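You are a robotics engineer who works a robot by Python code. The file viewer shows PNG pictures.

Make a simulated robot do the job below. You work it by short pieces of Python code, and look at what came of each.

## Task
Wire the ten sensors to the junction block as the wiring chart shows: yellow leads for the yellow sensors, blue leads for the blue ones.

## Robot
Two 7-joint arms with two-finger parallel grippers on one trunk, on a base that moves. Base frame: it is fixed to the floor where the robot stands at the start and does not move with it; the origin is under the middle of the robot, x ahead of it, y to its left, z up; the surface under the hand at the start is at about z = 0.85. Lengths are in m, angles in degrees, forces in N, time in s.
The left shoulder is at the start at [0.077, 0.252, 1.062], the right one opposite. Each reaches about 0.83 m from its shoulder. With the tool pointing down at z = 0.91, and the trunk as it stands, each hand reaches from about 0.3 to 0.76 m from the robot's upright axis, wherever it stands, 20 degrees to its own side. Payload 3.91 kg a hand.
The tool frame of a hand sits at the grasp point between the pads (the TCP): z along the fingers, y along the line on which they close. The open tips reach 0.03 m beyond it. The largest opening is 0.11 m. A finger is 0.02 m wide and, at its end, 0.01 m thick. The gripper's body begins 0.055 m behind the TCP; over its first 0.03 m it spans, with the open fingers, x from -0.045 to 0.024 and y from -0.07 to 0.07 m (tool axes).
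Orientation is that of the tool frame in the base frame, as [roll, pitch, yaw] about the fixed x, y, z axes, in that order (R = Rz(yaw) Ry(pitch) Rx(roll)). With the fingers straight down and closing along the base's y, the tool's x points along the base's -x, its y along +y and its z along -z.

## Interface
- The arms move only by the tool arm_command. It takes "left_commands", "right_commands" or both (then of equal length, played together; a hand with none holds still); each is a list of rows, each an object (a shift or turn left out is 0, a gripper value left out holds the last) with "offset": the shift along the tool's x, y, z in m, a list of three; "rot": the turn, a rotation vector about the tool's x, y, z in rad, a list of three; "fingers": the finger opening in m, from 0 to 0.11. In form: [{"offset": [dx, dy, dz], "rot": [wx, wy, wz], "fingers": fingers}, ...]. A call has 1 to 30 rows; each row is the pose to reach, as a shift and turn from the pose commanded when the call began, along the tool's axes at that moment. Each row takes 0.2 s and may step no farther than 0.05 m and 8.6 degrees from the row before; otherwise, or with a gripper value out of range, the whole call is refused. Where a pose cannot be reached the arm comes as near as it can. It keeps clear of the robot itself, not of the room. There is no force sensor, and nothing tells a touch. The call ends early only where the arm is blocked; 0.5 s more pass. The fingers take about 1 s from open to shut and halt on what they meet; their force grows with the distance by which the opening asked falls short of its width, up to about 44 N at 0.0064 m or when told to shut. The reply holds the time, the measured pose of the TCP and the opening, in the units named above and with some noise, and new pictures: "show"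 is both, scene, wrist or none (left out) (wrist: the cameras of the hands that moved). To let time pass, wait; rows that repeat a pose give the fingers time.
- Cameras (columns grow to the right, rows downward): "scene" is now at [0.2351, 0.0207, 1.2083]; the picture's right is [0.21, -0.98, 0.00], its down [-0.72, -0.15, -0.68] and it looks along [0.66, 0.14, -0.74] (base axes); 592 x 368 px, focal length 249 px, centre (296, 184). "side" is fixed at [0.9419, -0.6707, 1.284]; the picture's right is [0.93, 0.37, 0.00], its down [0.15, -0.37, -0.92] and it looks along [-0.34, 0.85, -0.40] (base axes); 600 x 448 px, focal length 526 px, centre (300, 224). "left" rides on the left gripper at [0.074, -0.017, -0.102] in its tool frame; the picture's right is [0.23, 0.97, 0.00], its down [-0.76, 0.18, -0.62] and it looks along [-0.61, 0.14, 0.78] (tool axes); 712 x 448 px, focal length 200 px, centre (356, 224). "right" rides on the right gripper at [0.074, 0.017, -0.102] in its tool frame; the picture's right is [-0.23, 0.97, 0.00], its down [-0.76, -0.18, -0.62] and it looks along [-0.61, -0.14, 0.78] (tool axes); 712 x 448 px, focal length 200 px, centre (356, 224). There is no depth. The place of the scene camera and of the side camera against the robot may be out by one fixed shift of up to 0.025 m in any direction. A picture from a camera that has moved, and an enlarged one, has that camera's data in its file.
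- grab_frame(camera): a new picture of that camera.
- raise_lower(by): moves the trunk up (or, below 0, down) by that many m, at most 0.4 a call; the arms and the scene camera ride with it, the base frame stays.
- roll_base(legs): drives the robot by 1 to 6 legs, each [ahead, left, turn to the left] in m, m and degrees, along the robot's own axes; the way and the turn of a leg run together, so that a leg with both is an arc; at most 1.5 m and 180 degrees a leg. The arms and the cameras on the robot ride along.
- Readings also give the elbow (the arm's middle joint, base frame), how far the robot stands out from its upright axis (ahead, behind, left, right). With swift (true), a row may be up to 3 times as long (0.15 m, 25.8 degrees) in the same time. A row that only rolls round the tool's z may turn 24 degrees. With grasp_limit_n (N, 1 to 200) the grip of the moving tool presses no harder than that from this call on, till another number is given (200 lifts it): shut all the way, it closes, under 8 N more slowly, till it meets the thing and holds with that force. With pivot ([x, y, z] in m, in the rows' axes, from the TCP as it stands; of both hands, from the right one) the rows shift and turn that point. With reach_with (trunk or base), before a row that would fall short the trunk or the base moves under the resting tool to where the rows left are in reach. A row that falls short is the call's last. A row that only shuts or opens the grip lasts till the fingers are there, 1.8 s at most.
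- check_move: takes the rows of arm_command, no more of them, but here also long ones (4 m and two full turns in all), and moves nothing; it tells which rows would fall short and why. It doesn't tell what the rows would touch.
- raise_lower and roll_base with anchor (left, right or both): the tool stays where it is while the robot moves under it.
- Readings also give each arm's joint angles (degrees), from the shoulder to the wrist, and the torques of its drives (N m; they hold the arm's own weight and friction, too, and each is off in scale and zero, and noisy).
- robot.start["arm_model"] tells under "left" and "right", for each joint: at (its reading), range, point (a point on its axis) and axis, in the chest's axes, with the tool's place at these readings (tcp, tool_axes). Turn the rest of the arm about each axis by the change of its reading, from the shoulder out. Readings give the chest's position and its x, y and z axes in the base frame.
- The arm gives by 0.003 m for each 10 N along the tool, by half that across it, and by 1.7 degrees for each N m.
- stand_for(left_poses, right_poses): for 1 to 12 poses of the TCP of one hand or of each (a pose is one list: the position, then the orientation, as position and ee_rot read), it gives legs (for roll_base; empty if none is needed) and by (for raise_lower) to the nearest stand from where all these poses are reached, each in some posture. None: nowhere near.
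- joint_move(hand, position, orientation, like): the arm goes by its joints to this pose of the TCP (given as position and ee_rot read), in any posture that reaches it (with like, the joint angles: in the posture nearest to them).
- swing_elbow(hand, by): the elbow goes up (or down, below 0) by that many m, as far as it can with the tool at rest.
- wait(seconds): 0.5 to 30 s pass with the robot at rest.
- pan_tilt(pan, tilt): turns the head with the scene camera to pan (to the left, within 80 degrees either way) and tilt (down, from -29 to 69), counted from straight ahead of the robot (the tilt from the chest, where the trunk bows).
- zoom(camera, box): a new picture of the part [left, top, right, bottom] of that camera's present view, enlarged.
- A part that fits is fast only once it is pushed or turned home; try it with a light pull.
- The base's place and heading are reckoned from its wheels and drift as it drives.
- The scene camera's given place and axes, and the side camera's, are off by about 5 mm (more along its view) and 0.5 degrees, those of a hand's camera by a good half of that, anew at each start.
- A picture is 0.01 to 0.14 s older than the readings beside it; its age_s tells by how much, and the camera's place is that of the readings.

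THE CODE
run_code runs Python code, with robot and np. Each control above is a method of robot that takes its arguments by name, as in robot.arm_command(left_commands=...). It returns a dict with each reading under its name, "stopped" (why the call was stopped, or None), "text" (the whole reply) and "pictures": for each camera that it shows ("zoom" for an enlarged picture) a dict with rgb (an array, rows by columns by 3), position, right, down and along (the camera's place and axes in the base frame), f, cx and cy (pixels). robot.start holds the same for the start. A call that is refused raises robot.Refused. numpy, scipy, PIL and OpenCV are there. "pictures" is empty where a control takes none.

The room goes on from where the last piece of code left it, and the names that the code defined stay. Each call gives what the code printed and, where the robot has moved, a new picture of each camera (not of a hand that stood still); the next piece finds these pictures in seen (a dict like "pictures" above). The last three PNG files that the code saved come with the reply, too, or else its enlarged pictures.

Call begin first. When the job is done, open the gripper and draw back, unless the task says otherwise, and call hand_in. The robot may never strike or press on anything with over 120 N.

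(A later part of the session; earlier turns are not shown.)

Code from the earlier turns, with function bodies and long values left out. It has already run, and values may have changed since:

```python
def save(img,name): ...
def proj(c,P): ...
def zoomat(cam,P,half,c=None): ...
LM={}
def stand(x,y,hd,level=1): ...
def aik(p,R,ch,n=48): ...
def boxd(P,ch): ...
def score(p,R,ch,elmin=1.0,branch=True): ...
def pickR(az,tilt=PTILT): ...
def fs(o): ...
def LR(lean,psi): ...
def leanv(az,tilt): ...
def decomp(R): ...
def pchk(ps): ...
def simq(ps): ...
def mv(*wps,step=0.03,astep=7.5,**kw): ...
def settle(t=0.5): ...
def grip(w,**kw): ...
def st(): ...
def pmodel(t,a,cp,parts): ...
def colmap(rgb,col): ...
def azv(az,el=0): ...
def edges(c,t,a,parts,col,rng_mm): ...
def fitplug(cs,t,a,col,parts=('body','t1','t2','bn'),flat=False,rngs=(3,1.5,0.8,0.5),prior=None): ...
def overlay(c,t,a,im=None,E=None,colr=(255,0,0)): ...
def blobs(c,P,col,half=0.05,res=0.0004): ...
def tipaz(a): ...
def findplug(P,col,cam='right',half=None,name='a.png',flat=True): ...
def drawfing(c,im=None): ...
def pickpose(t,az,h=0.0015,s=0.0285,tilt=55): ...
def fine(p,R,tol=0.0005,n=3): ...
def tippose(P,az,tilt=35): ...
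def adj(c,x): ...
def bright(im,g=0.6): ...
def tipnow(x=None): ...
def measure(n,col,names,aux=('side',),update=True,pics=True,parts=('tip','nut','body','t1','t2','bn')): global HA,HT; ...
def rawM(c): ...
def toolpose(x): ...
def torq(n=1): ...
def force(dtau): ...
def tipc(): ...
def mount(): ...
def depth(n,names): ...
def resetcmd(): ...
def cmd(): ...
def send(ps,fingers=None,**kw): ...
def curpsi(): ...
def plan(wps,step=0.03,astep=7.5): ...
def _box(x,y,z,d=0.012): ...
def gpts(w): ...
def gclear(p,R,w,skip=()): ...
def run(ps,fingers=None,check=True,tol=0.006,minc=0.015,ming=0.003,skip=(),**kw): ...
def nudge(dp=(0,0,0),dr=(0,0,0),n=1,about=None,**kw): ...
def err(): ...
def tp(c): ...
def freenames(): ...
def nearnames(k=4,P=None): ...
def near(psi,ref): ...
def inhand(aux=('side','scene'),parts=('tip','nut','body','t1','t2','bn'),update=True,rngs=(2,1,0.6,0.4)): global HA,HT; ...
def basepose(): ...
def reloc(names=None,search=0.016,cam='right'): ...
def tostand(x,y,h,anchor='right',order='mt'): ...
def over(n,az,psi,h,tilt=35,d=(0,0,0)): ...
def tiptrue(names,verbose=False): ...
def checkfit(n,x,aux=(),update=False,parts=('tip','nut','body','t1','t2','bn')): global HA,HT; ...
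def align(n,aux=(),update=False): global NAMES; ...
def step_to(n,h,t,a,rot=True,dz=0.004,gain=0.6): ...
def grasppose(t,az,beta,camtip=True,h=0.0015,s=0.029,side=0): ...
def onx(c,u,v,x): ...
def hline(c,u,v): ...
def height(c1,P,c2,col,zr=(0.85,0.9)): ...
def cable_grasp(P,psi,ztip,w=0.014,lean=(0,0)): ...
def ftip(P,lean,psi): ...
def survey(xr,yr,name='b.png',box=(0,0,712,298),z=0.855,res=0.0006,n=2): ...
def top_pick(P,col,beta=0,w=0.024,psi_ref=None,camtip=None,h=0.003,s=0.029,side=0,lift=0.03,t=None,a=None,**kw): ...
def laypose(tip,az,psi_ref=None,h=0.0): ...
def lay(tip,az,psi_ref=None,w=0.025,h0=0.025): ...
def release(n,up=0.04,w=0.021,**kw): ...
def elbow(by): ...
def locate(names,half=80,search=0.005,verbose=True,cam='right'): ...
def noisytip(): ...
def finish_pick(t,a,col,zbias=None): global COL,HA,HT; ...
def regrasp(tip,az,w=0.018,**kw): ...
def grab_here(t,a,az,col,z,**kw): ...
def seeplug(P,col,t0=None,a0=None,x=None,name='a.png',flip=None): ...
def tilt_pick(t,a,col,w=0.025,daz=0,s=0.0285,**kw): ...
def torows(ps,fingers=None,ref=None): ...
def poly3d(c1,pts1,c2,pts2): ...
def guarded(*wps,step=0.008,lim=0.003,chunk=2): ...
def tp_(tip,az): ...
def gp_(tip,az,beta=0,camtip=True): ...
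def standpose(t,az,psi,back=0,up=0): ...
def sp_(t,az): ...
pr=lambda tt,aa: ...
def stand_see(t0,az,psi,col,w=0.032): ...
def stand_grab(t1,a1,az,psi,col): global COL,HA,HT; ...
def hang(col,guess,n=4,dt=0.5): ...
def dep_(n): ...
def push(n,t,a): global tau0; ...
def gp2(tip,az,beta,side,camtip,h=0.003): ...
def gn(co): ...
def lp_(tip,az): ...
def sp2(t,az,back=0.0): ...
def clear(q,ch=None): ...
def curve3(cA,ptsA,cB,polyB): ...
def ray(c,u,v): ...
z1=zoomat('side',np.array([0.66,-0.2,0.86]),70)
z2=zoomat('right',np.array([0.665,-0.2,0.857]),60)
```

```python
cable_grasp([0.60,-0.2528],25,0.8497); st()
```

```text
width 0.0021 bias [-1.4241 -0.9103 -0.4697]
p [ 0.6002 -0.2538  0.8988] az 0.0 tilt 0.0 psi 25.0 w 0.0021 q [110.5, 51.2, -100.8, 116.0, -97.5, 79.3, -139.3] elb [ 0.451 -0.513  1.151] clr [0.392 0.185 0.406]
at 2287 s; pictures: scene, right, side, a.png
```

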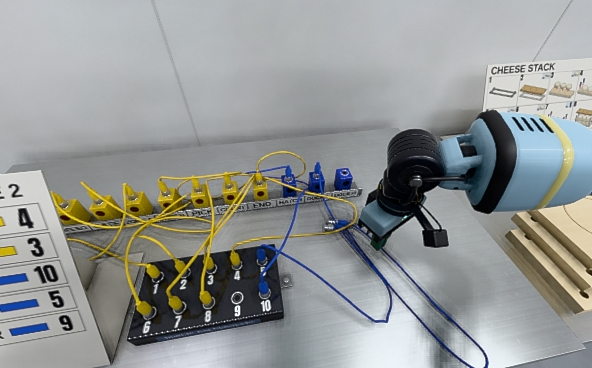

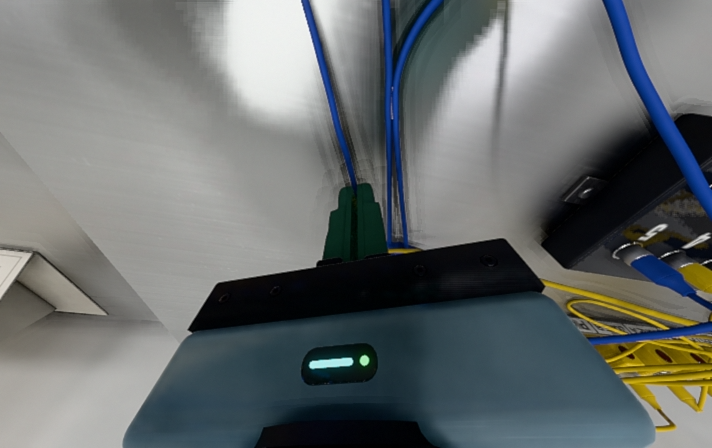

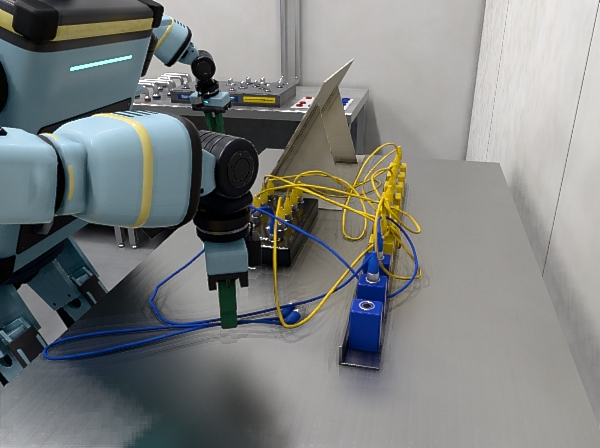

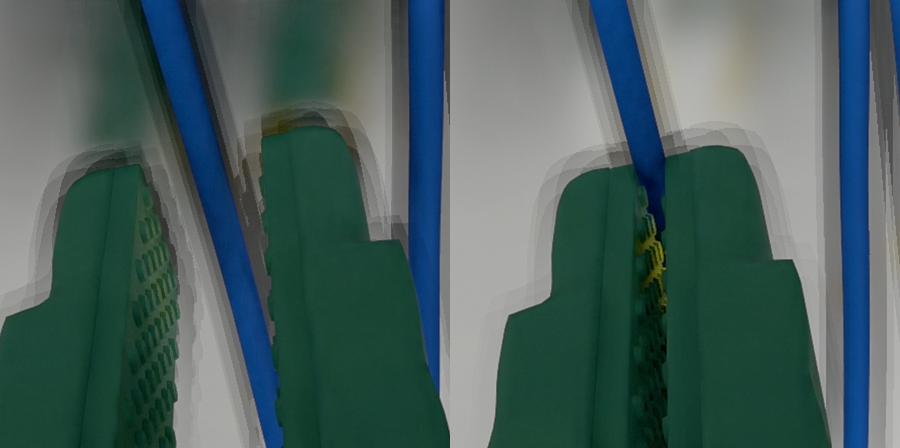

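```python
mv(([0.598,-0.262,0.886],(0,0),25),([0.595,-0.31,0.886],(0,0),28),([0.615,-0.36,0.886],(0,0),30),step=0.006); settle(1); st()
z1=zoomat('side',np.array([0.66,-0.26,0.86]),110); save(z1['rgb'],'a.png')
```

```text
p [ 0.6129 -0.3611  0.8858] az 0.0 tilt 0.0 psi 30.0 w 0.0021 q [110.6, 64.0, -102.3, 110.6, -96.5, 76.4, -162.6] elb [ 0.39  -0.56   1.152] clr [0.499 0.172 0.388]
at 2292 s; pictures: scene, right, side, a.png
```

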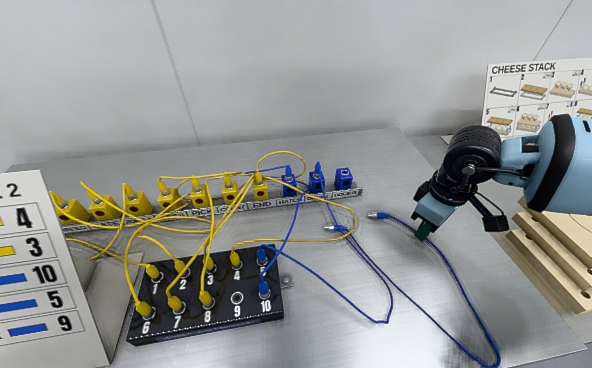

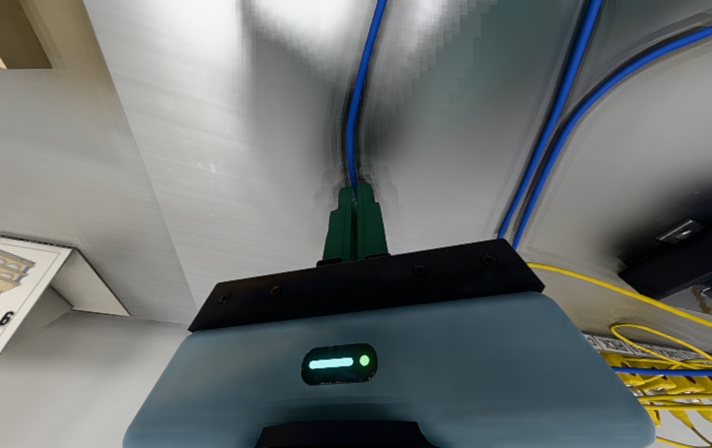

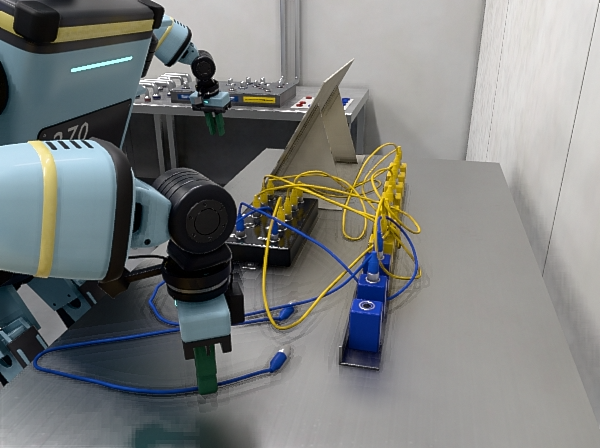

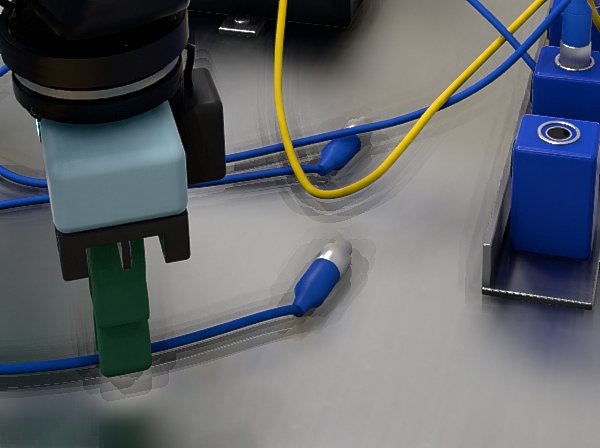

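```python
mv(([0.63,-0.38,0.90],(0,0),18),([0.67,-0.40,0.96],(0,0),8),([0.77,-0.40,0.965],leanv(0,8),5),step=0.006); settle(2); st()
z1=zoomat('side',np.array([0.8,-0.38,0.88]),150); save(z1['rgb'],'a.png')
```

```text
p [ 0.7686 -0.4012  0.9654] az 0.0 tilt 8.0 psi 5.0 w 0.002 q [116.0, 50.1, -96.9, 76.6, -90.8, 78.5, -158.3] elb [ 0.453 -0.511  1.175] clr [0.552 0.241 0.264]
at 2302 s; pictures: scene, right, side, a.png
```

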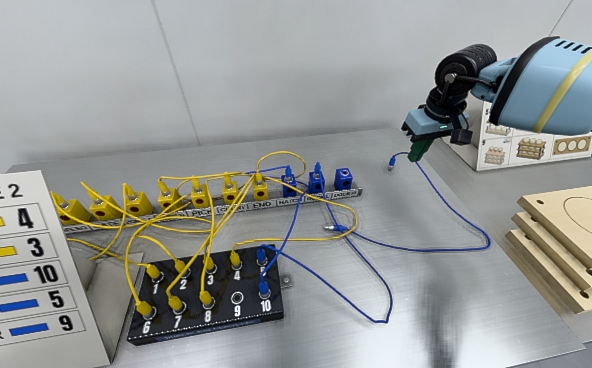

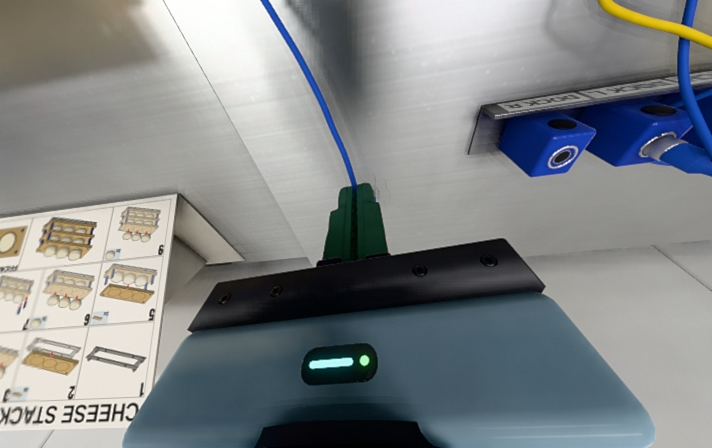

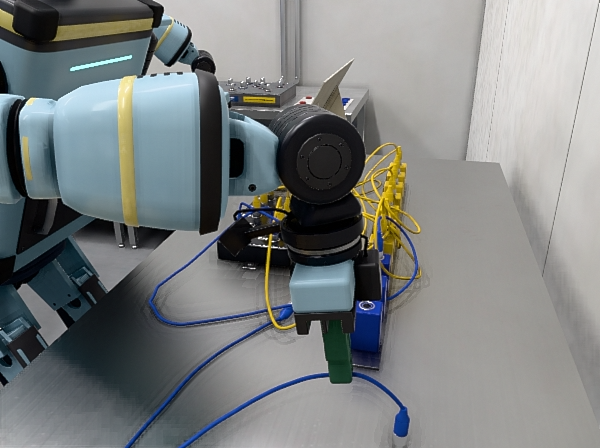

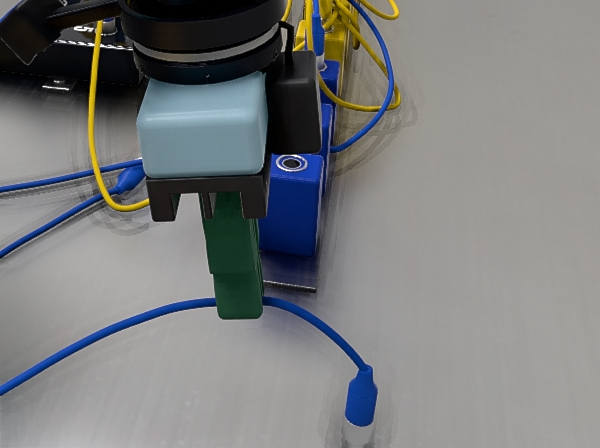

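```python
mv(([0.765,-0.398,0.945],leanv(0,6),5),([0.745,-0.392,0.92],leanv(0,4),5),([0.715,-0.386,0.895],leanv(0,0),5),([0.695,-0.385,0.884],(0,0),5),step=0.004); settle(1); st()
z1=zoomat('side',np.array([0.76,-0.38,0.88]),150); save(z1['rgb'],'a.png')
```

```text
p [ 0.6953 -0.3875  0.8843] az 0.0 tilt 0.0 psi 5.0 w 0.002 q [110.5, 55.4, -101.5, 89.7, -91.7, 75.9, -150.4] elb [ 0.43  -0.531  1.152] clr [0.544 0.17  0.328]
at 2310 s; pictures: scene, right, side, a.png
```

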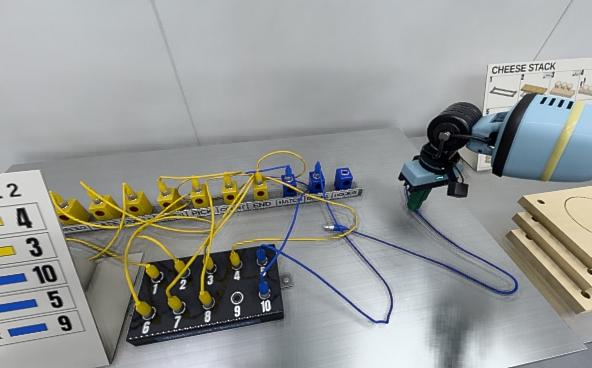

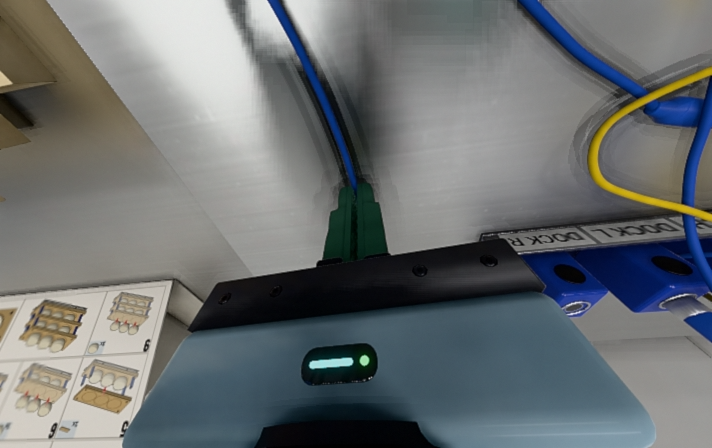

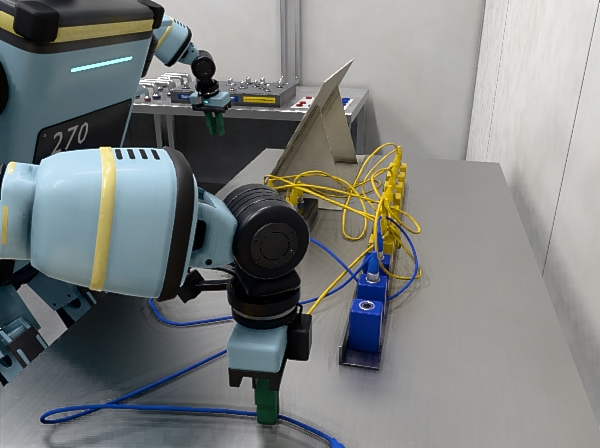

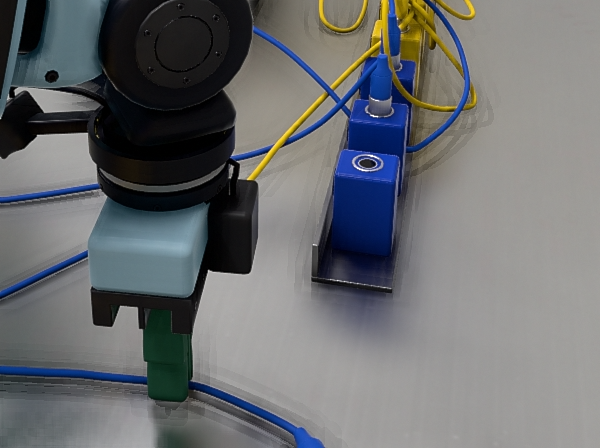

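```python
nudge([0,0,-0.003],n=1); grip(0.014); settle(1); nudge([0,0,0.05],n=4)
mv(([0.76,-0.38,1.04],leanv(0,8),0),step=0.02); settle(1); st()
survey((0.6,0.95),(-0.53,-0.2),'b.png',res=0.0005,z=0.8565)
```

```text
p [ 0.76   -0.3815  1.0407] az 0.0 tilt 8.0 psi 0.0 w 0.0146 q [124.5, 50.2, -95.6, 80.5, -87.7, 86.5, -149.8] elb [ 0.453 -0.511  1.207] clr [0.539 0.286 0.279]
at 2316 s; pictures: scene, right, side, b.png
```

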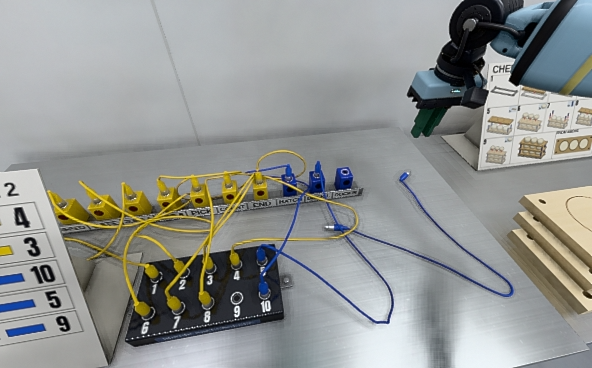

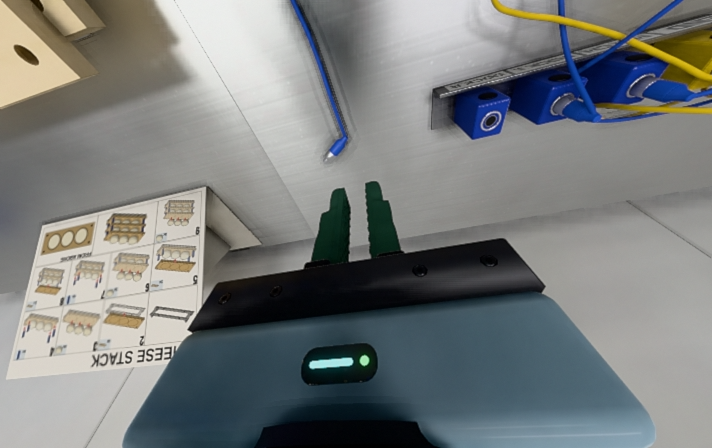

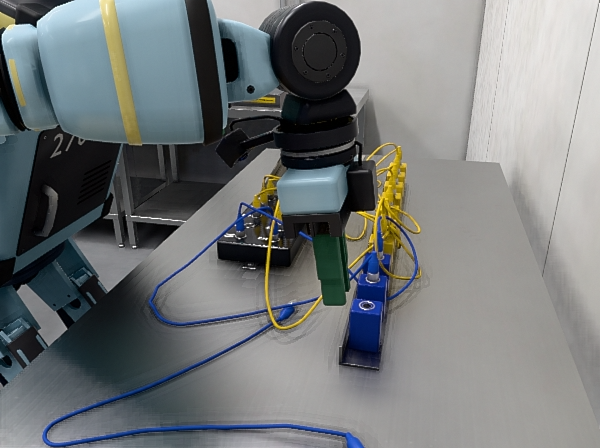

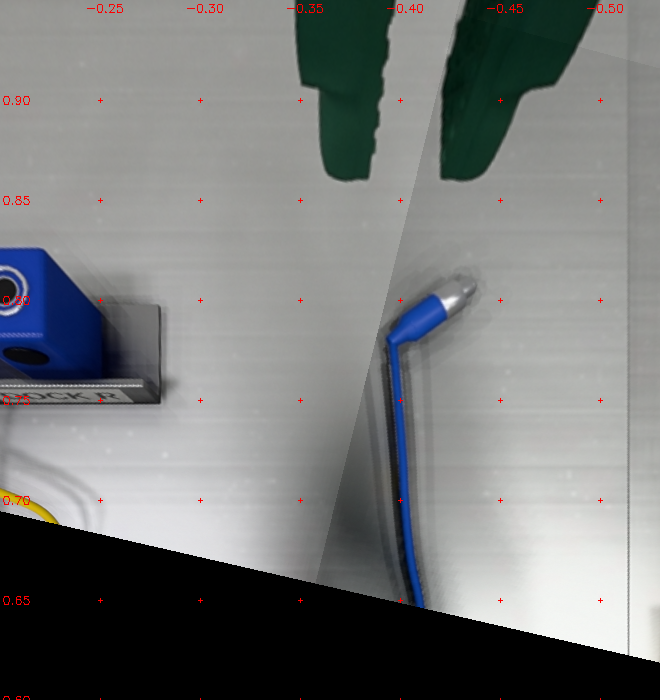

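```python
t,a,z=seeplug([0.795,-0.413],'b')
mv(([0.77,-0.39,1.03],leanv(0,4),-235),step=0.02); st()
top_pick(None,'b',t=t,a=a,camtip=True,lift=0.02); st()
```

```text
plug body [ 0.7906 -0.4109] az -54.3 63 62 0.098
p [ 0.7685 -0.3917  1.0306] az 0.0 tilt 4.0 psi -235.0 w 0.0146 q [125.1, 46.9, -99.4, 72.9, -84.1, 87.4, 80.4] elb [ 0.466 -0.498  1.209] clr [0.551 0.291 0.24 ]
 plug body [ 0.7912 -0.4129] az -54.1 62 46 0.081
 plug body [ 0.7902 -0.4113] az -54.2 62 61 0.094
 width 0.0135 psi -234.2219944787622
p [ 0.7925 -0.4153  0.9021] az 0.0 tilt 0.0 psi -234.2 w 0.0135 q [111.1, 39.9, -101.4, 55.5, -84.1, 78.1, 69.4] elb [ 0.495 -0.467  1.152] clr [0.551 0.189 0.212]
at 2330 s; pictures: scene, right, side, a.png
```

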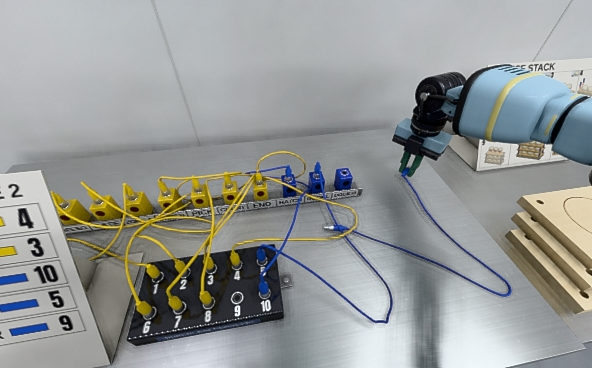

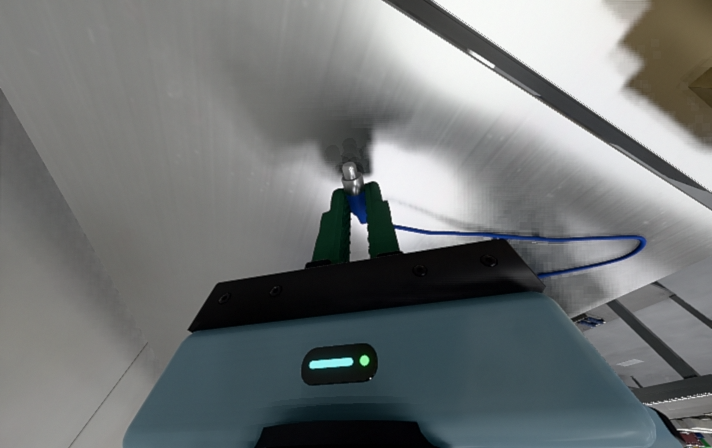

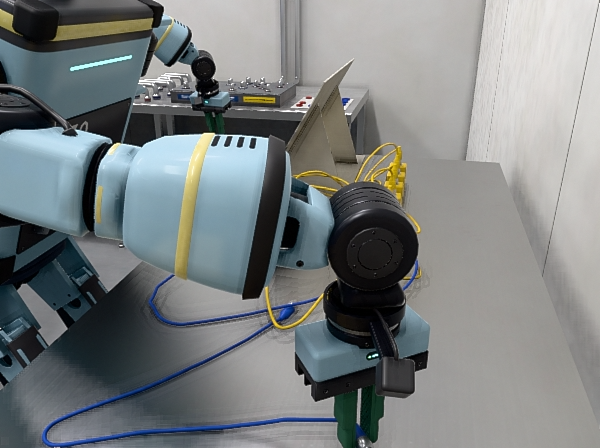

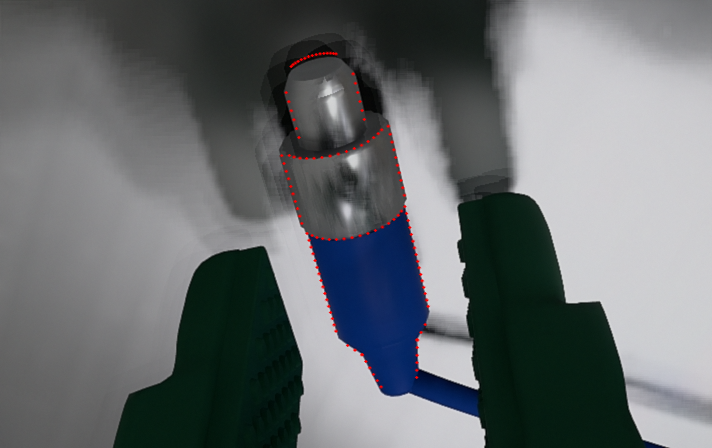

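```python
t,a=lay([0.83,-0.385],15); st()
settle(1); t,a,z=seeplug(t+a*0.025,'b',t,a)
print([ (bs,fs(score(*tp_(t[:2],tipaz(a)),stand(*bs,level=0)))) for bs in [(0.16,-0.02,0),(0.12,-0.02,0),(0.1,-0.02,0)]])
```

```text
p [ 0.8031 -0.3903  0.9338] az 0.0 tilt 0.0 psi -165.0 w 0.0254 q [112.3, 37.1, -97.6, 54.2, -85.8, 82.7, 1.8] elb [ 0.501 -0.453  1.161] clr [0.55  0.215 0.156]
 plug body [ 0.7981 -0.3906] az 12.7 65 58 0.131
[((0.16, -0.02, 0), ' 1.2'), ((0.12, -0.02, 0), ' 1.2'), ((0.1, -0.02, 0), ' 1.4')]
at 2338 s; pictures: scene, right, side, a.png
```

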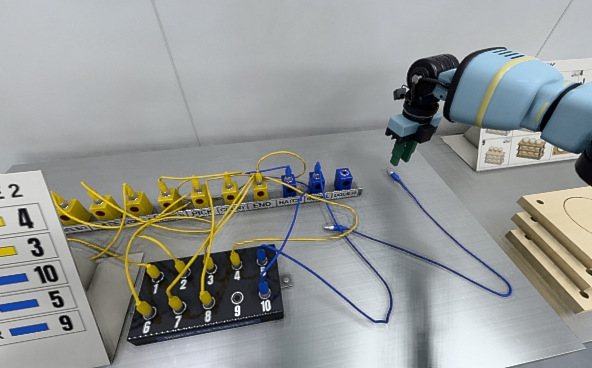

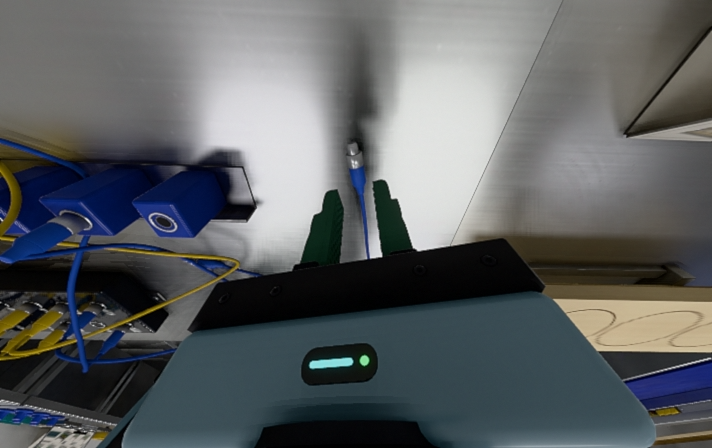

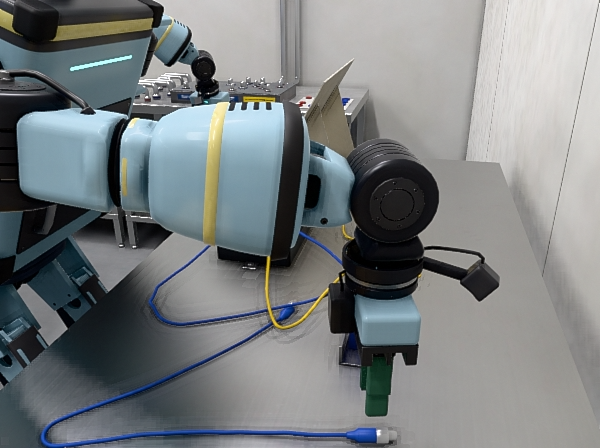

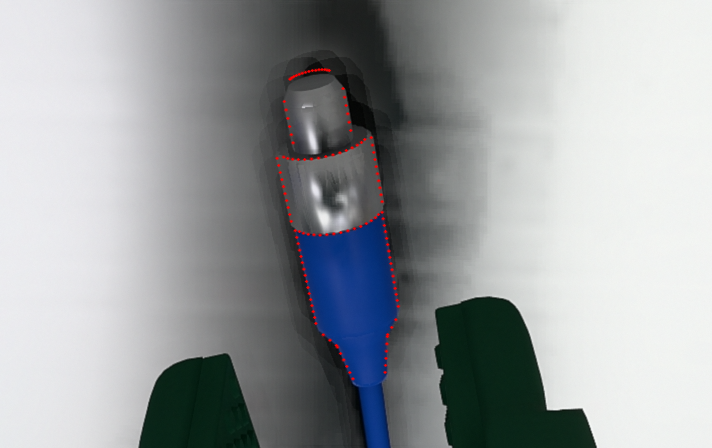

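```python
pp,l,psi=pickpose(t,tipaz(a),0.07); mv((pp,l,near(psi,curpsi()[1])),step=0.02); st()
tilt_pick(t,a,'b'); st()
```

```text
p [ 0.7804 -0.3952  0.946 ] az 12.7 tilt 55.0 psi -167.3 w 0.0254 q [100.3, 68.2, -92.4, 101.3, -136.3, 28.7, 47.4] elb [ 0.368 -0.572  1.13 ] clr [0.55 0.15 0.31]
 plug body [ 0.7992 -0.3907] az 12.5 65 61 0.046
 plug body [ 0.798  -0.3922] az 12.4 65 58 0.039
locate ['DOCKR'] shift mm [-0.06  1.95  0.14] deg [ 0.03 -0.    0.  ] res 0.4
 plug body [ 0.7972 -0.3897] az 11.4 45 40 0.058
 width 0.0133 HT [10.7782  0.3615 49.9075] HA [-0.5706 -0.0044 -0.8212] corner h 0.7
p [ 0.7827 -0.3943  0.9075] az 12.4 tilt 55.0 psi -167.6 w 0.0133 q [96.2, 65.8, -93.6, 98.1, -145.1, 25.6, 54.9] elb [ 0.376 -0.566  1.118] clr [0.55  0.11  0.308]
at 2346 s; pictures: scene, right, side, a.png
```

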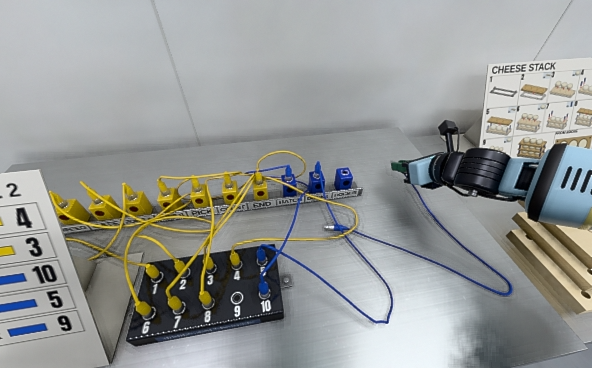

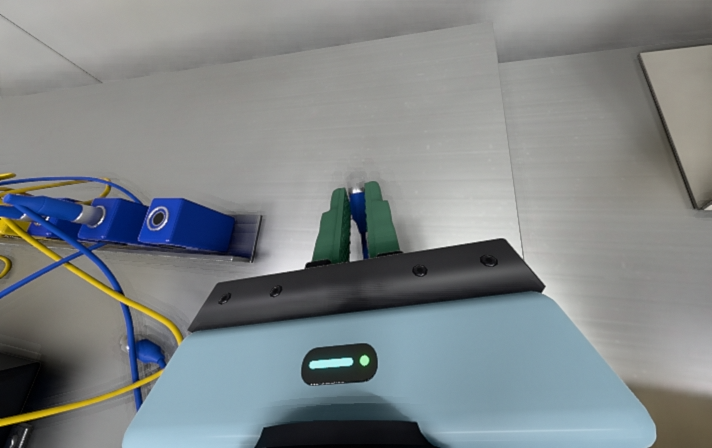

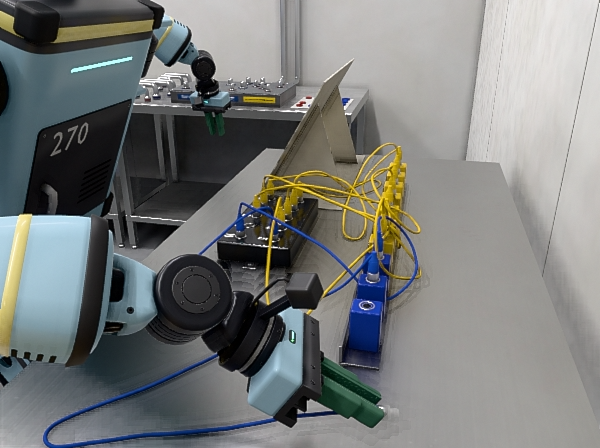

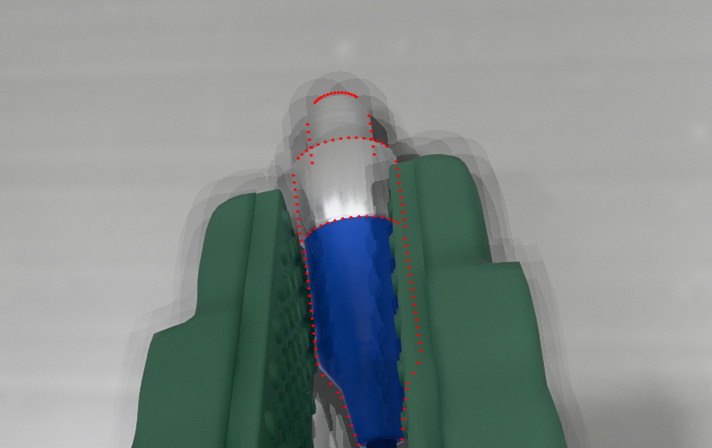

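```python
mv(([0.77,-0.41,1.05],leanv(10,55),-160),([0.75,-0.44,1.22],leanv(5,62),-140),([0.74,-0.45,1.32],leanv(3,70),-125),step=0.012); settle(1); st()
z1=zoomat('side',np.array([0.67,-0.26,0.88]),120); save(z1['rgb'],'a.png')
```

```text
p [ 0.7379 -0.4514  1.3198] az 3.0 tilt 70.0 psi -125.0 w 0.0133 q [131.7, 73.1, -73.5, 103.1, -110.3, 60.2, -20.4] elb [ 0.334 -0.584  1.22 ] clr [0.552 0.299 0.363]
at 2355 s; pictures: scene, right, side, a.png
```

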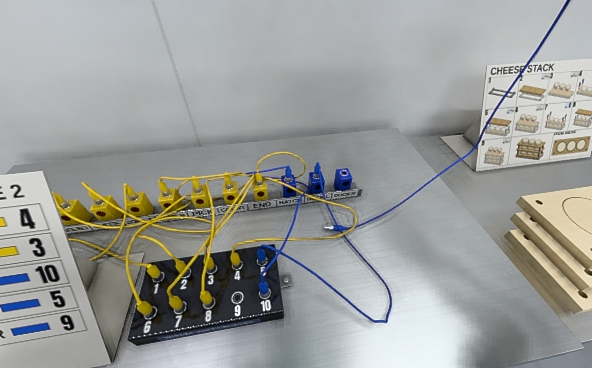

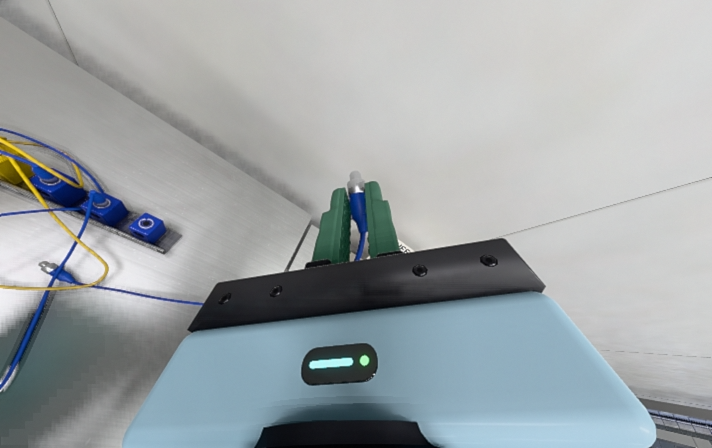

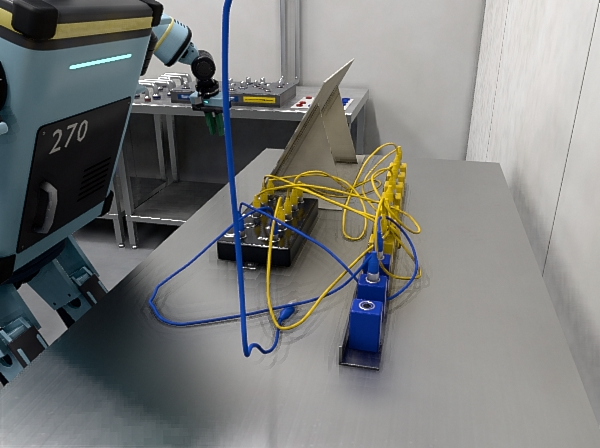

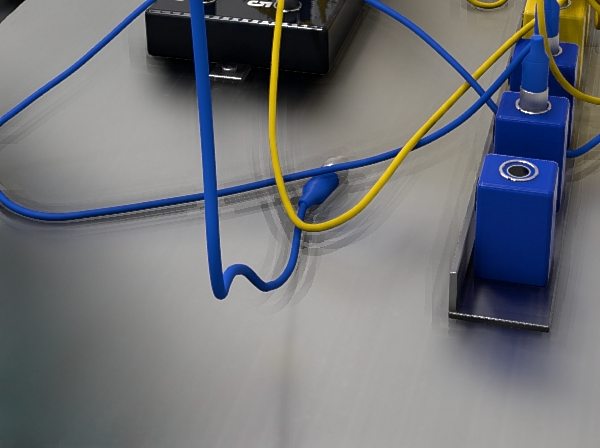

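```python
mv(([0.74,-0.47,1.39],leanv(3,76),-115),step=0.005); settle(1); st()
z1=zoomat('side',np.array([0.67,-0.26,0.88]),120); save(z1['rgb'],'a.png')
mv(([0.74,-0.47,1.44],leanv(5,80),-108),step=0.004); settle(1); st()
z1=zoomat('side',np.array([0.67,-0.26,0.88]),120); save(z1['rgb'],'b.png')
```

```text
p [ 0.7387 -0.4713  1.3903] az 3.0 tilt 76.0 psi -115.0 w 0.0133 q [135.4, 70.0, -69.5, 95.3, -108.5, 60.3, -36.6] elb [ 0.343 -0.574  1.235] clr [0.552 0.314 0.371]
p [ 0.7397 -0.4687  1.44  ] az 5.0 tilt 80.0 psi -108.0 w 0.0133 q [141.1, 66.4, -70.1, 88.7, -104.8, 59.4, -46.5] elb [ 0.353 -0.566  1.252] clr [0.55  0.332 0.375]
at 2365 s; pictures: scene, right, side, a.png, b.png
```

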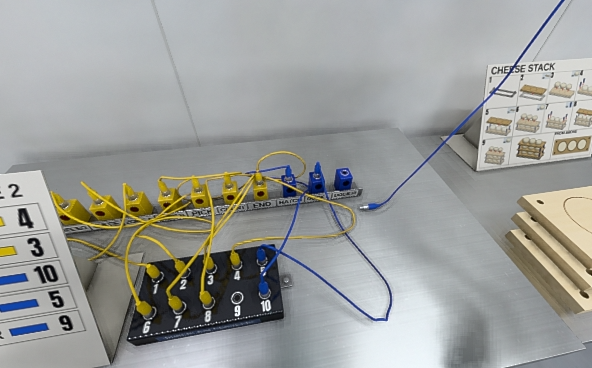

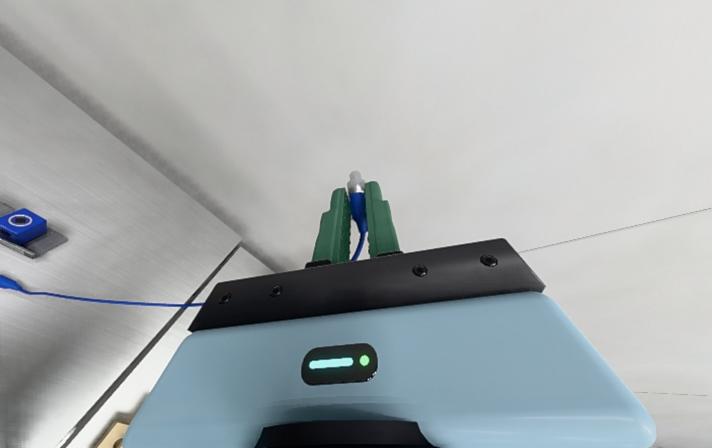

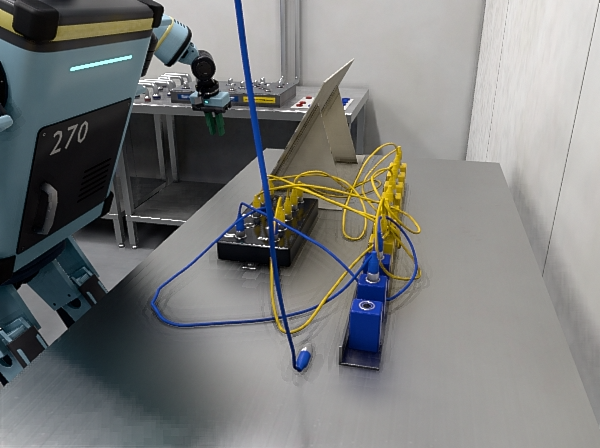

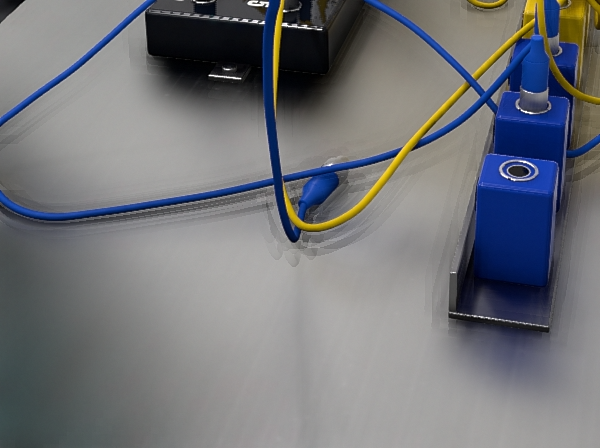

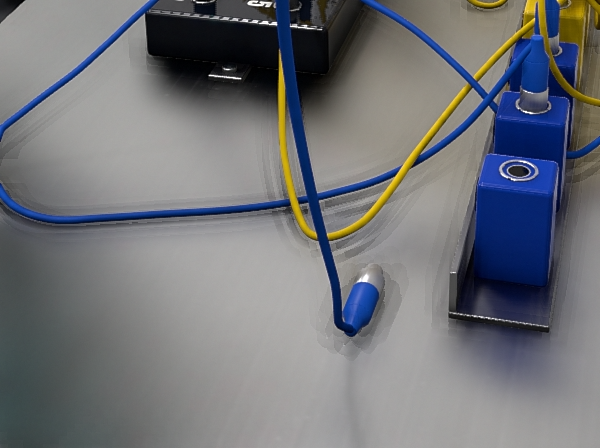

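```python
mv(([0.735,-0.36,1.47],leanv(8,84),-100),([0.735,-0.33,1.50],leanv(10,88),-100),step=0.008); settle(1)
mv(([0.735,-0.33,1.58],leanv(10,90),-100),step=0.004); settle(1); st()
mv(([0.735,-0.31,1.58],leanv(10,88),-25),astep=4); settle(15)
Ph=hang('b',np.array([0.71,-0.35,0.96]),n=3); print(Ph); st()
```

```text
p [ 0.7357 -0.3307  1.5792] az 10.0 tilt 90.0 psi -100.0 w 0.0133 q [149.7, 45.0, -65.9, 78.5, -113.3, 62.6, -42.0] elb [ 0.418 -0.49   1.334] clr [0.552 0.412 0.383]
[ 0.708 -0.343  0.965] [0.0007, 0.0007]
[ 0.708 -0.343  0.965] [0.0007, 0.0007]
[ 0.708 -0.343  0.965] [0.0007, 0.0007]
[ 0.7078 -0.3435  0.9652]
p [ 0.7347 -0.3092  1.58  ] az 10.0 tilt 88.0 psi -25.0 w 0.0133 q [154.8, 43.5, -73.0, 78.1, -110.5, 62.3, -114.0] elb [ 0.408 -0.481  1.351] clr [0.553 0.431 0.383]
at 2399 s; pictures: scene, right, side, 4643_zoom.png, 4646_zoom.png, 4648_zoom.png
```

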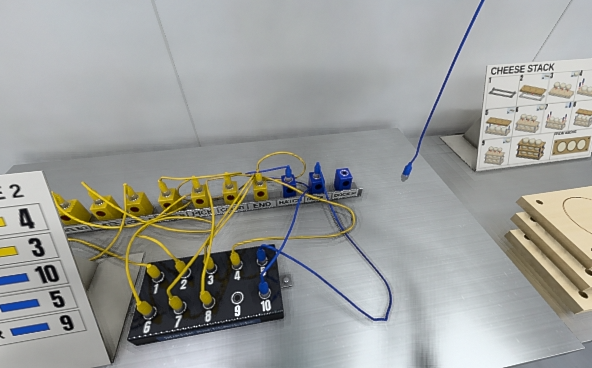

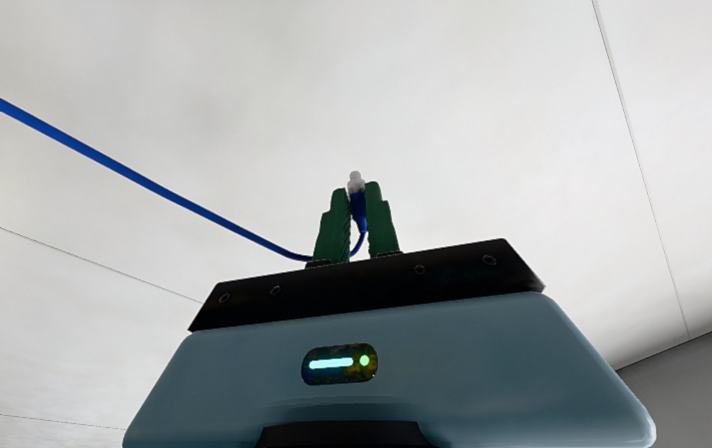

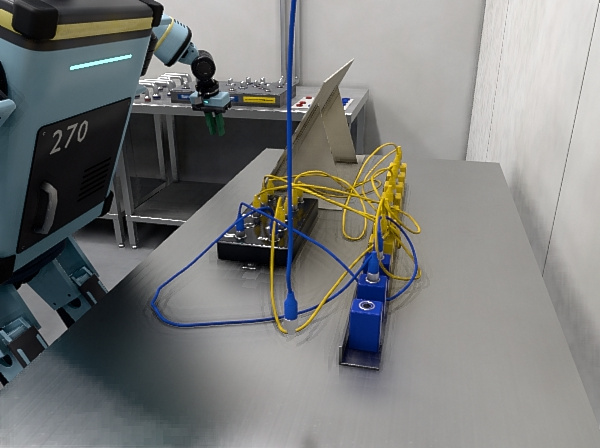

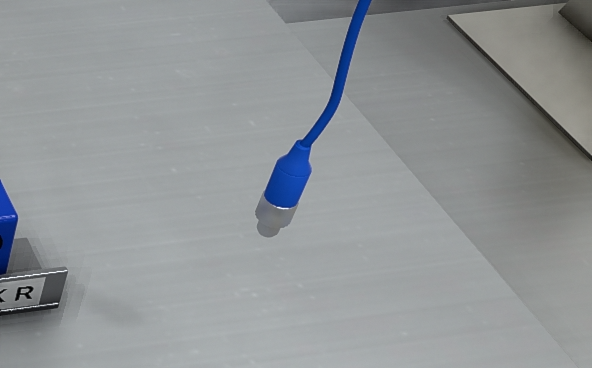

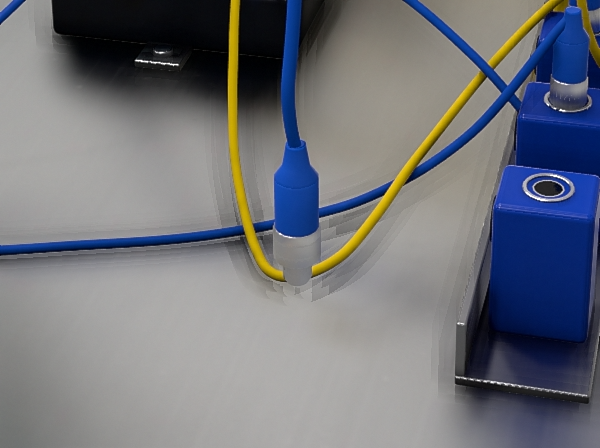

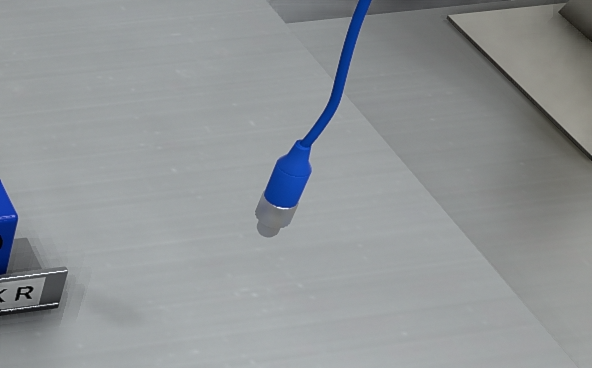

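```python
mv(([0.735,-0.31,1.503],leanv(10,86),-25),step=0.004); settle(2)
mv(([0.725,-0.305,1.49],leanv(10,86),-25),([0.68,-0.29,1.45],leanv(10,80),-25),([0.61,-0.22,1.36],leanv(12,68),-20),([0.58,-0.12,1.25],leanv(15,50),-8),step=0.01); settle(1)
st()
for az_ in (-5,0,5,10,15,22):
    p_,l_,s_=over('p9',az_,az_,-0.01); print(az_,gclear(p_,LR(l_,s_),0.021),[fs(score(p_,LR(l_,s_),stand(*b,level=0))) for b in [(0.04,0.07,0),(0.0,0.10,0),(0.02,0.14,0),(-0.02,0.14,0)]])
```

```text
p [ 0.5771 -0.1213  1.2502] az 15.0 tilt 50.0 psi -8.0 w 0.0133 q [146.2, 39.4, -79.3, 131.1, -99.3, 87.1, -76.9] elb [ 0.446 -0.464  1.322] clr [0.342 0.405 0.508]
-5 (0.0068, 'block') [' 1.1', ' 1.3', ' 0.9', ' 1.3']
0 (0.0068, 'block') [' 1.0', ' 1.2', ' 0.8', ' 1.2']
5 (0.0068, 'block') [' 1.0', ' 1.2', ' 0.8', ' 1.2']
10 (0.0068, 'block') [' 0.9', ' 1.1', ' 0.8', ' 1.2']
15 (0.0068, 'block') [' 0.9', ' 1.1', ' 0.8', ' 1.2']
22 (0.0068, 'block') [' 0.8', ' 1.1', ' 0.8', ' 1.2']
at 2415 s; pictures: scene, right, side
```

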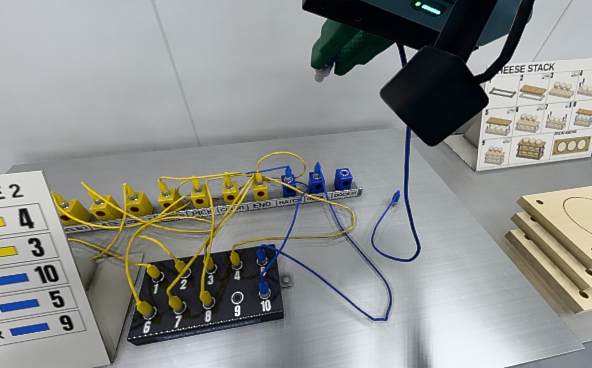

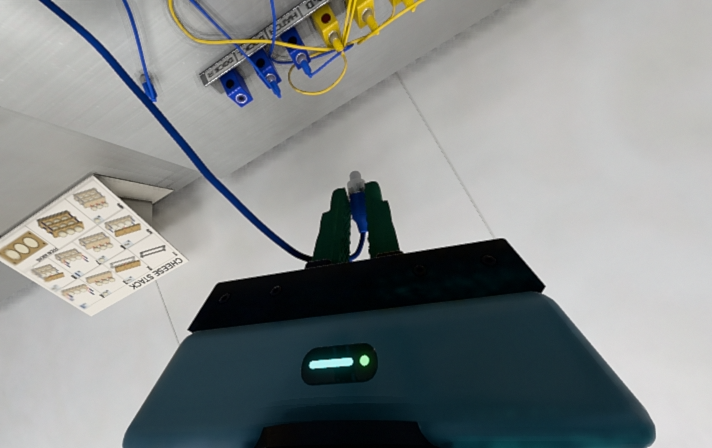

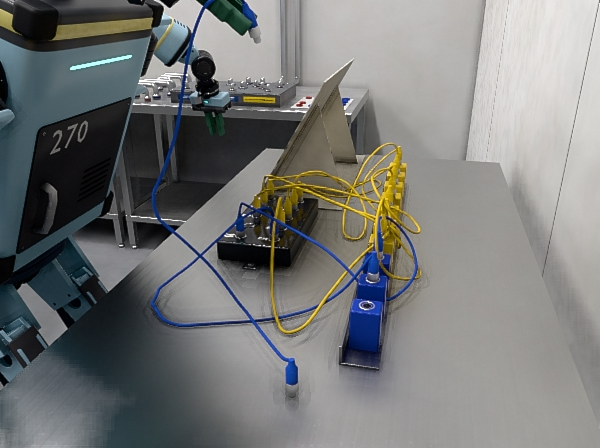

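```python
tostand(0.03,0.085,0); st()
mv(over('p9',8,8,0.16),over('p9',8,8,0.075),step=0.01); settle(1)
st()
z2=zoomat('right',LM['p9'],100); z1=zoomat('side',LM['p9']+[0,0,0.05],90); save(z2['rgb'],'a.png'); save(z1['rgb'],'b.png')
print(proj(z2,LM['p9']))
```

```text
base [ 0.034  0.085 -0.12 ] None
p [ 0.5814 -0.1221  1.2506] az 14.8 tilt 50.0 psi -8.0 w 0.0133 q [138.8, 51.5, -83.6, 112.2, -102.7, 74.4, -107.0] elb [ 0.296 -0.411  1.27 ] clr [0.339 0.349 0.504]
p [0.5162 0.0208 1.009 ] az 8.0 tilt 35.0 psi 8.0 w 0.0133 q [125.6, 27.8, -101.2, 122.2, -120.2, 78.5, -87.9] elb [ 0.393 -0.296  1.215] clr [0.153 0.258 0.545]
[356.4046 224.171 ]
at 2428 s; pictures: scene, right, left, side, a.png, b.png
```

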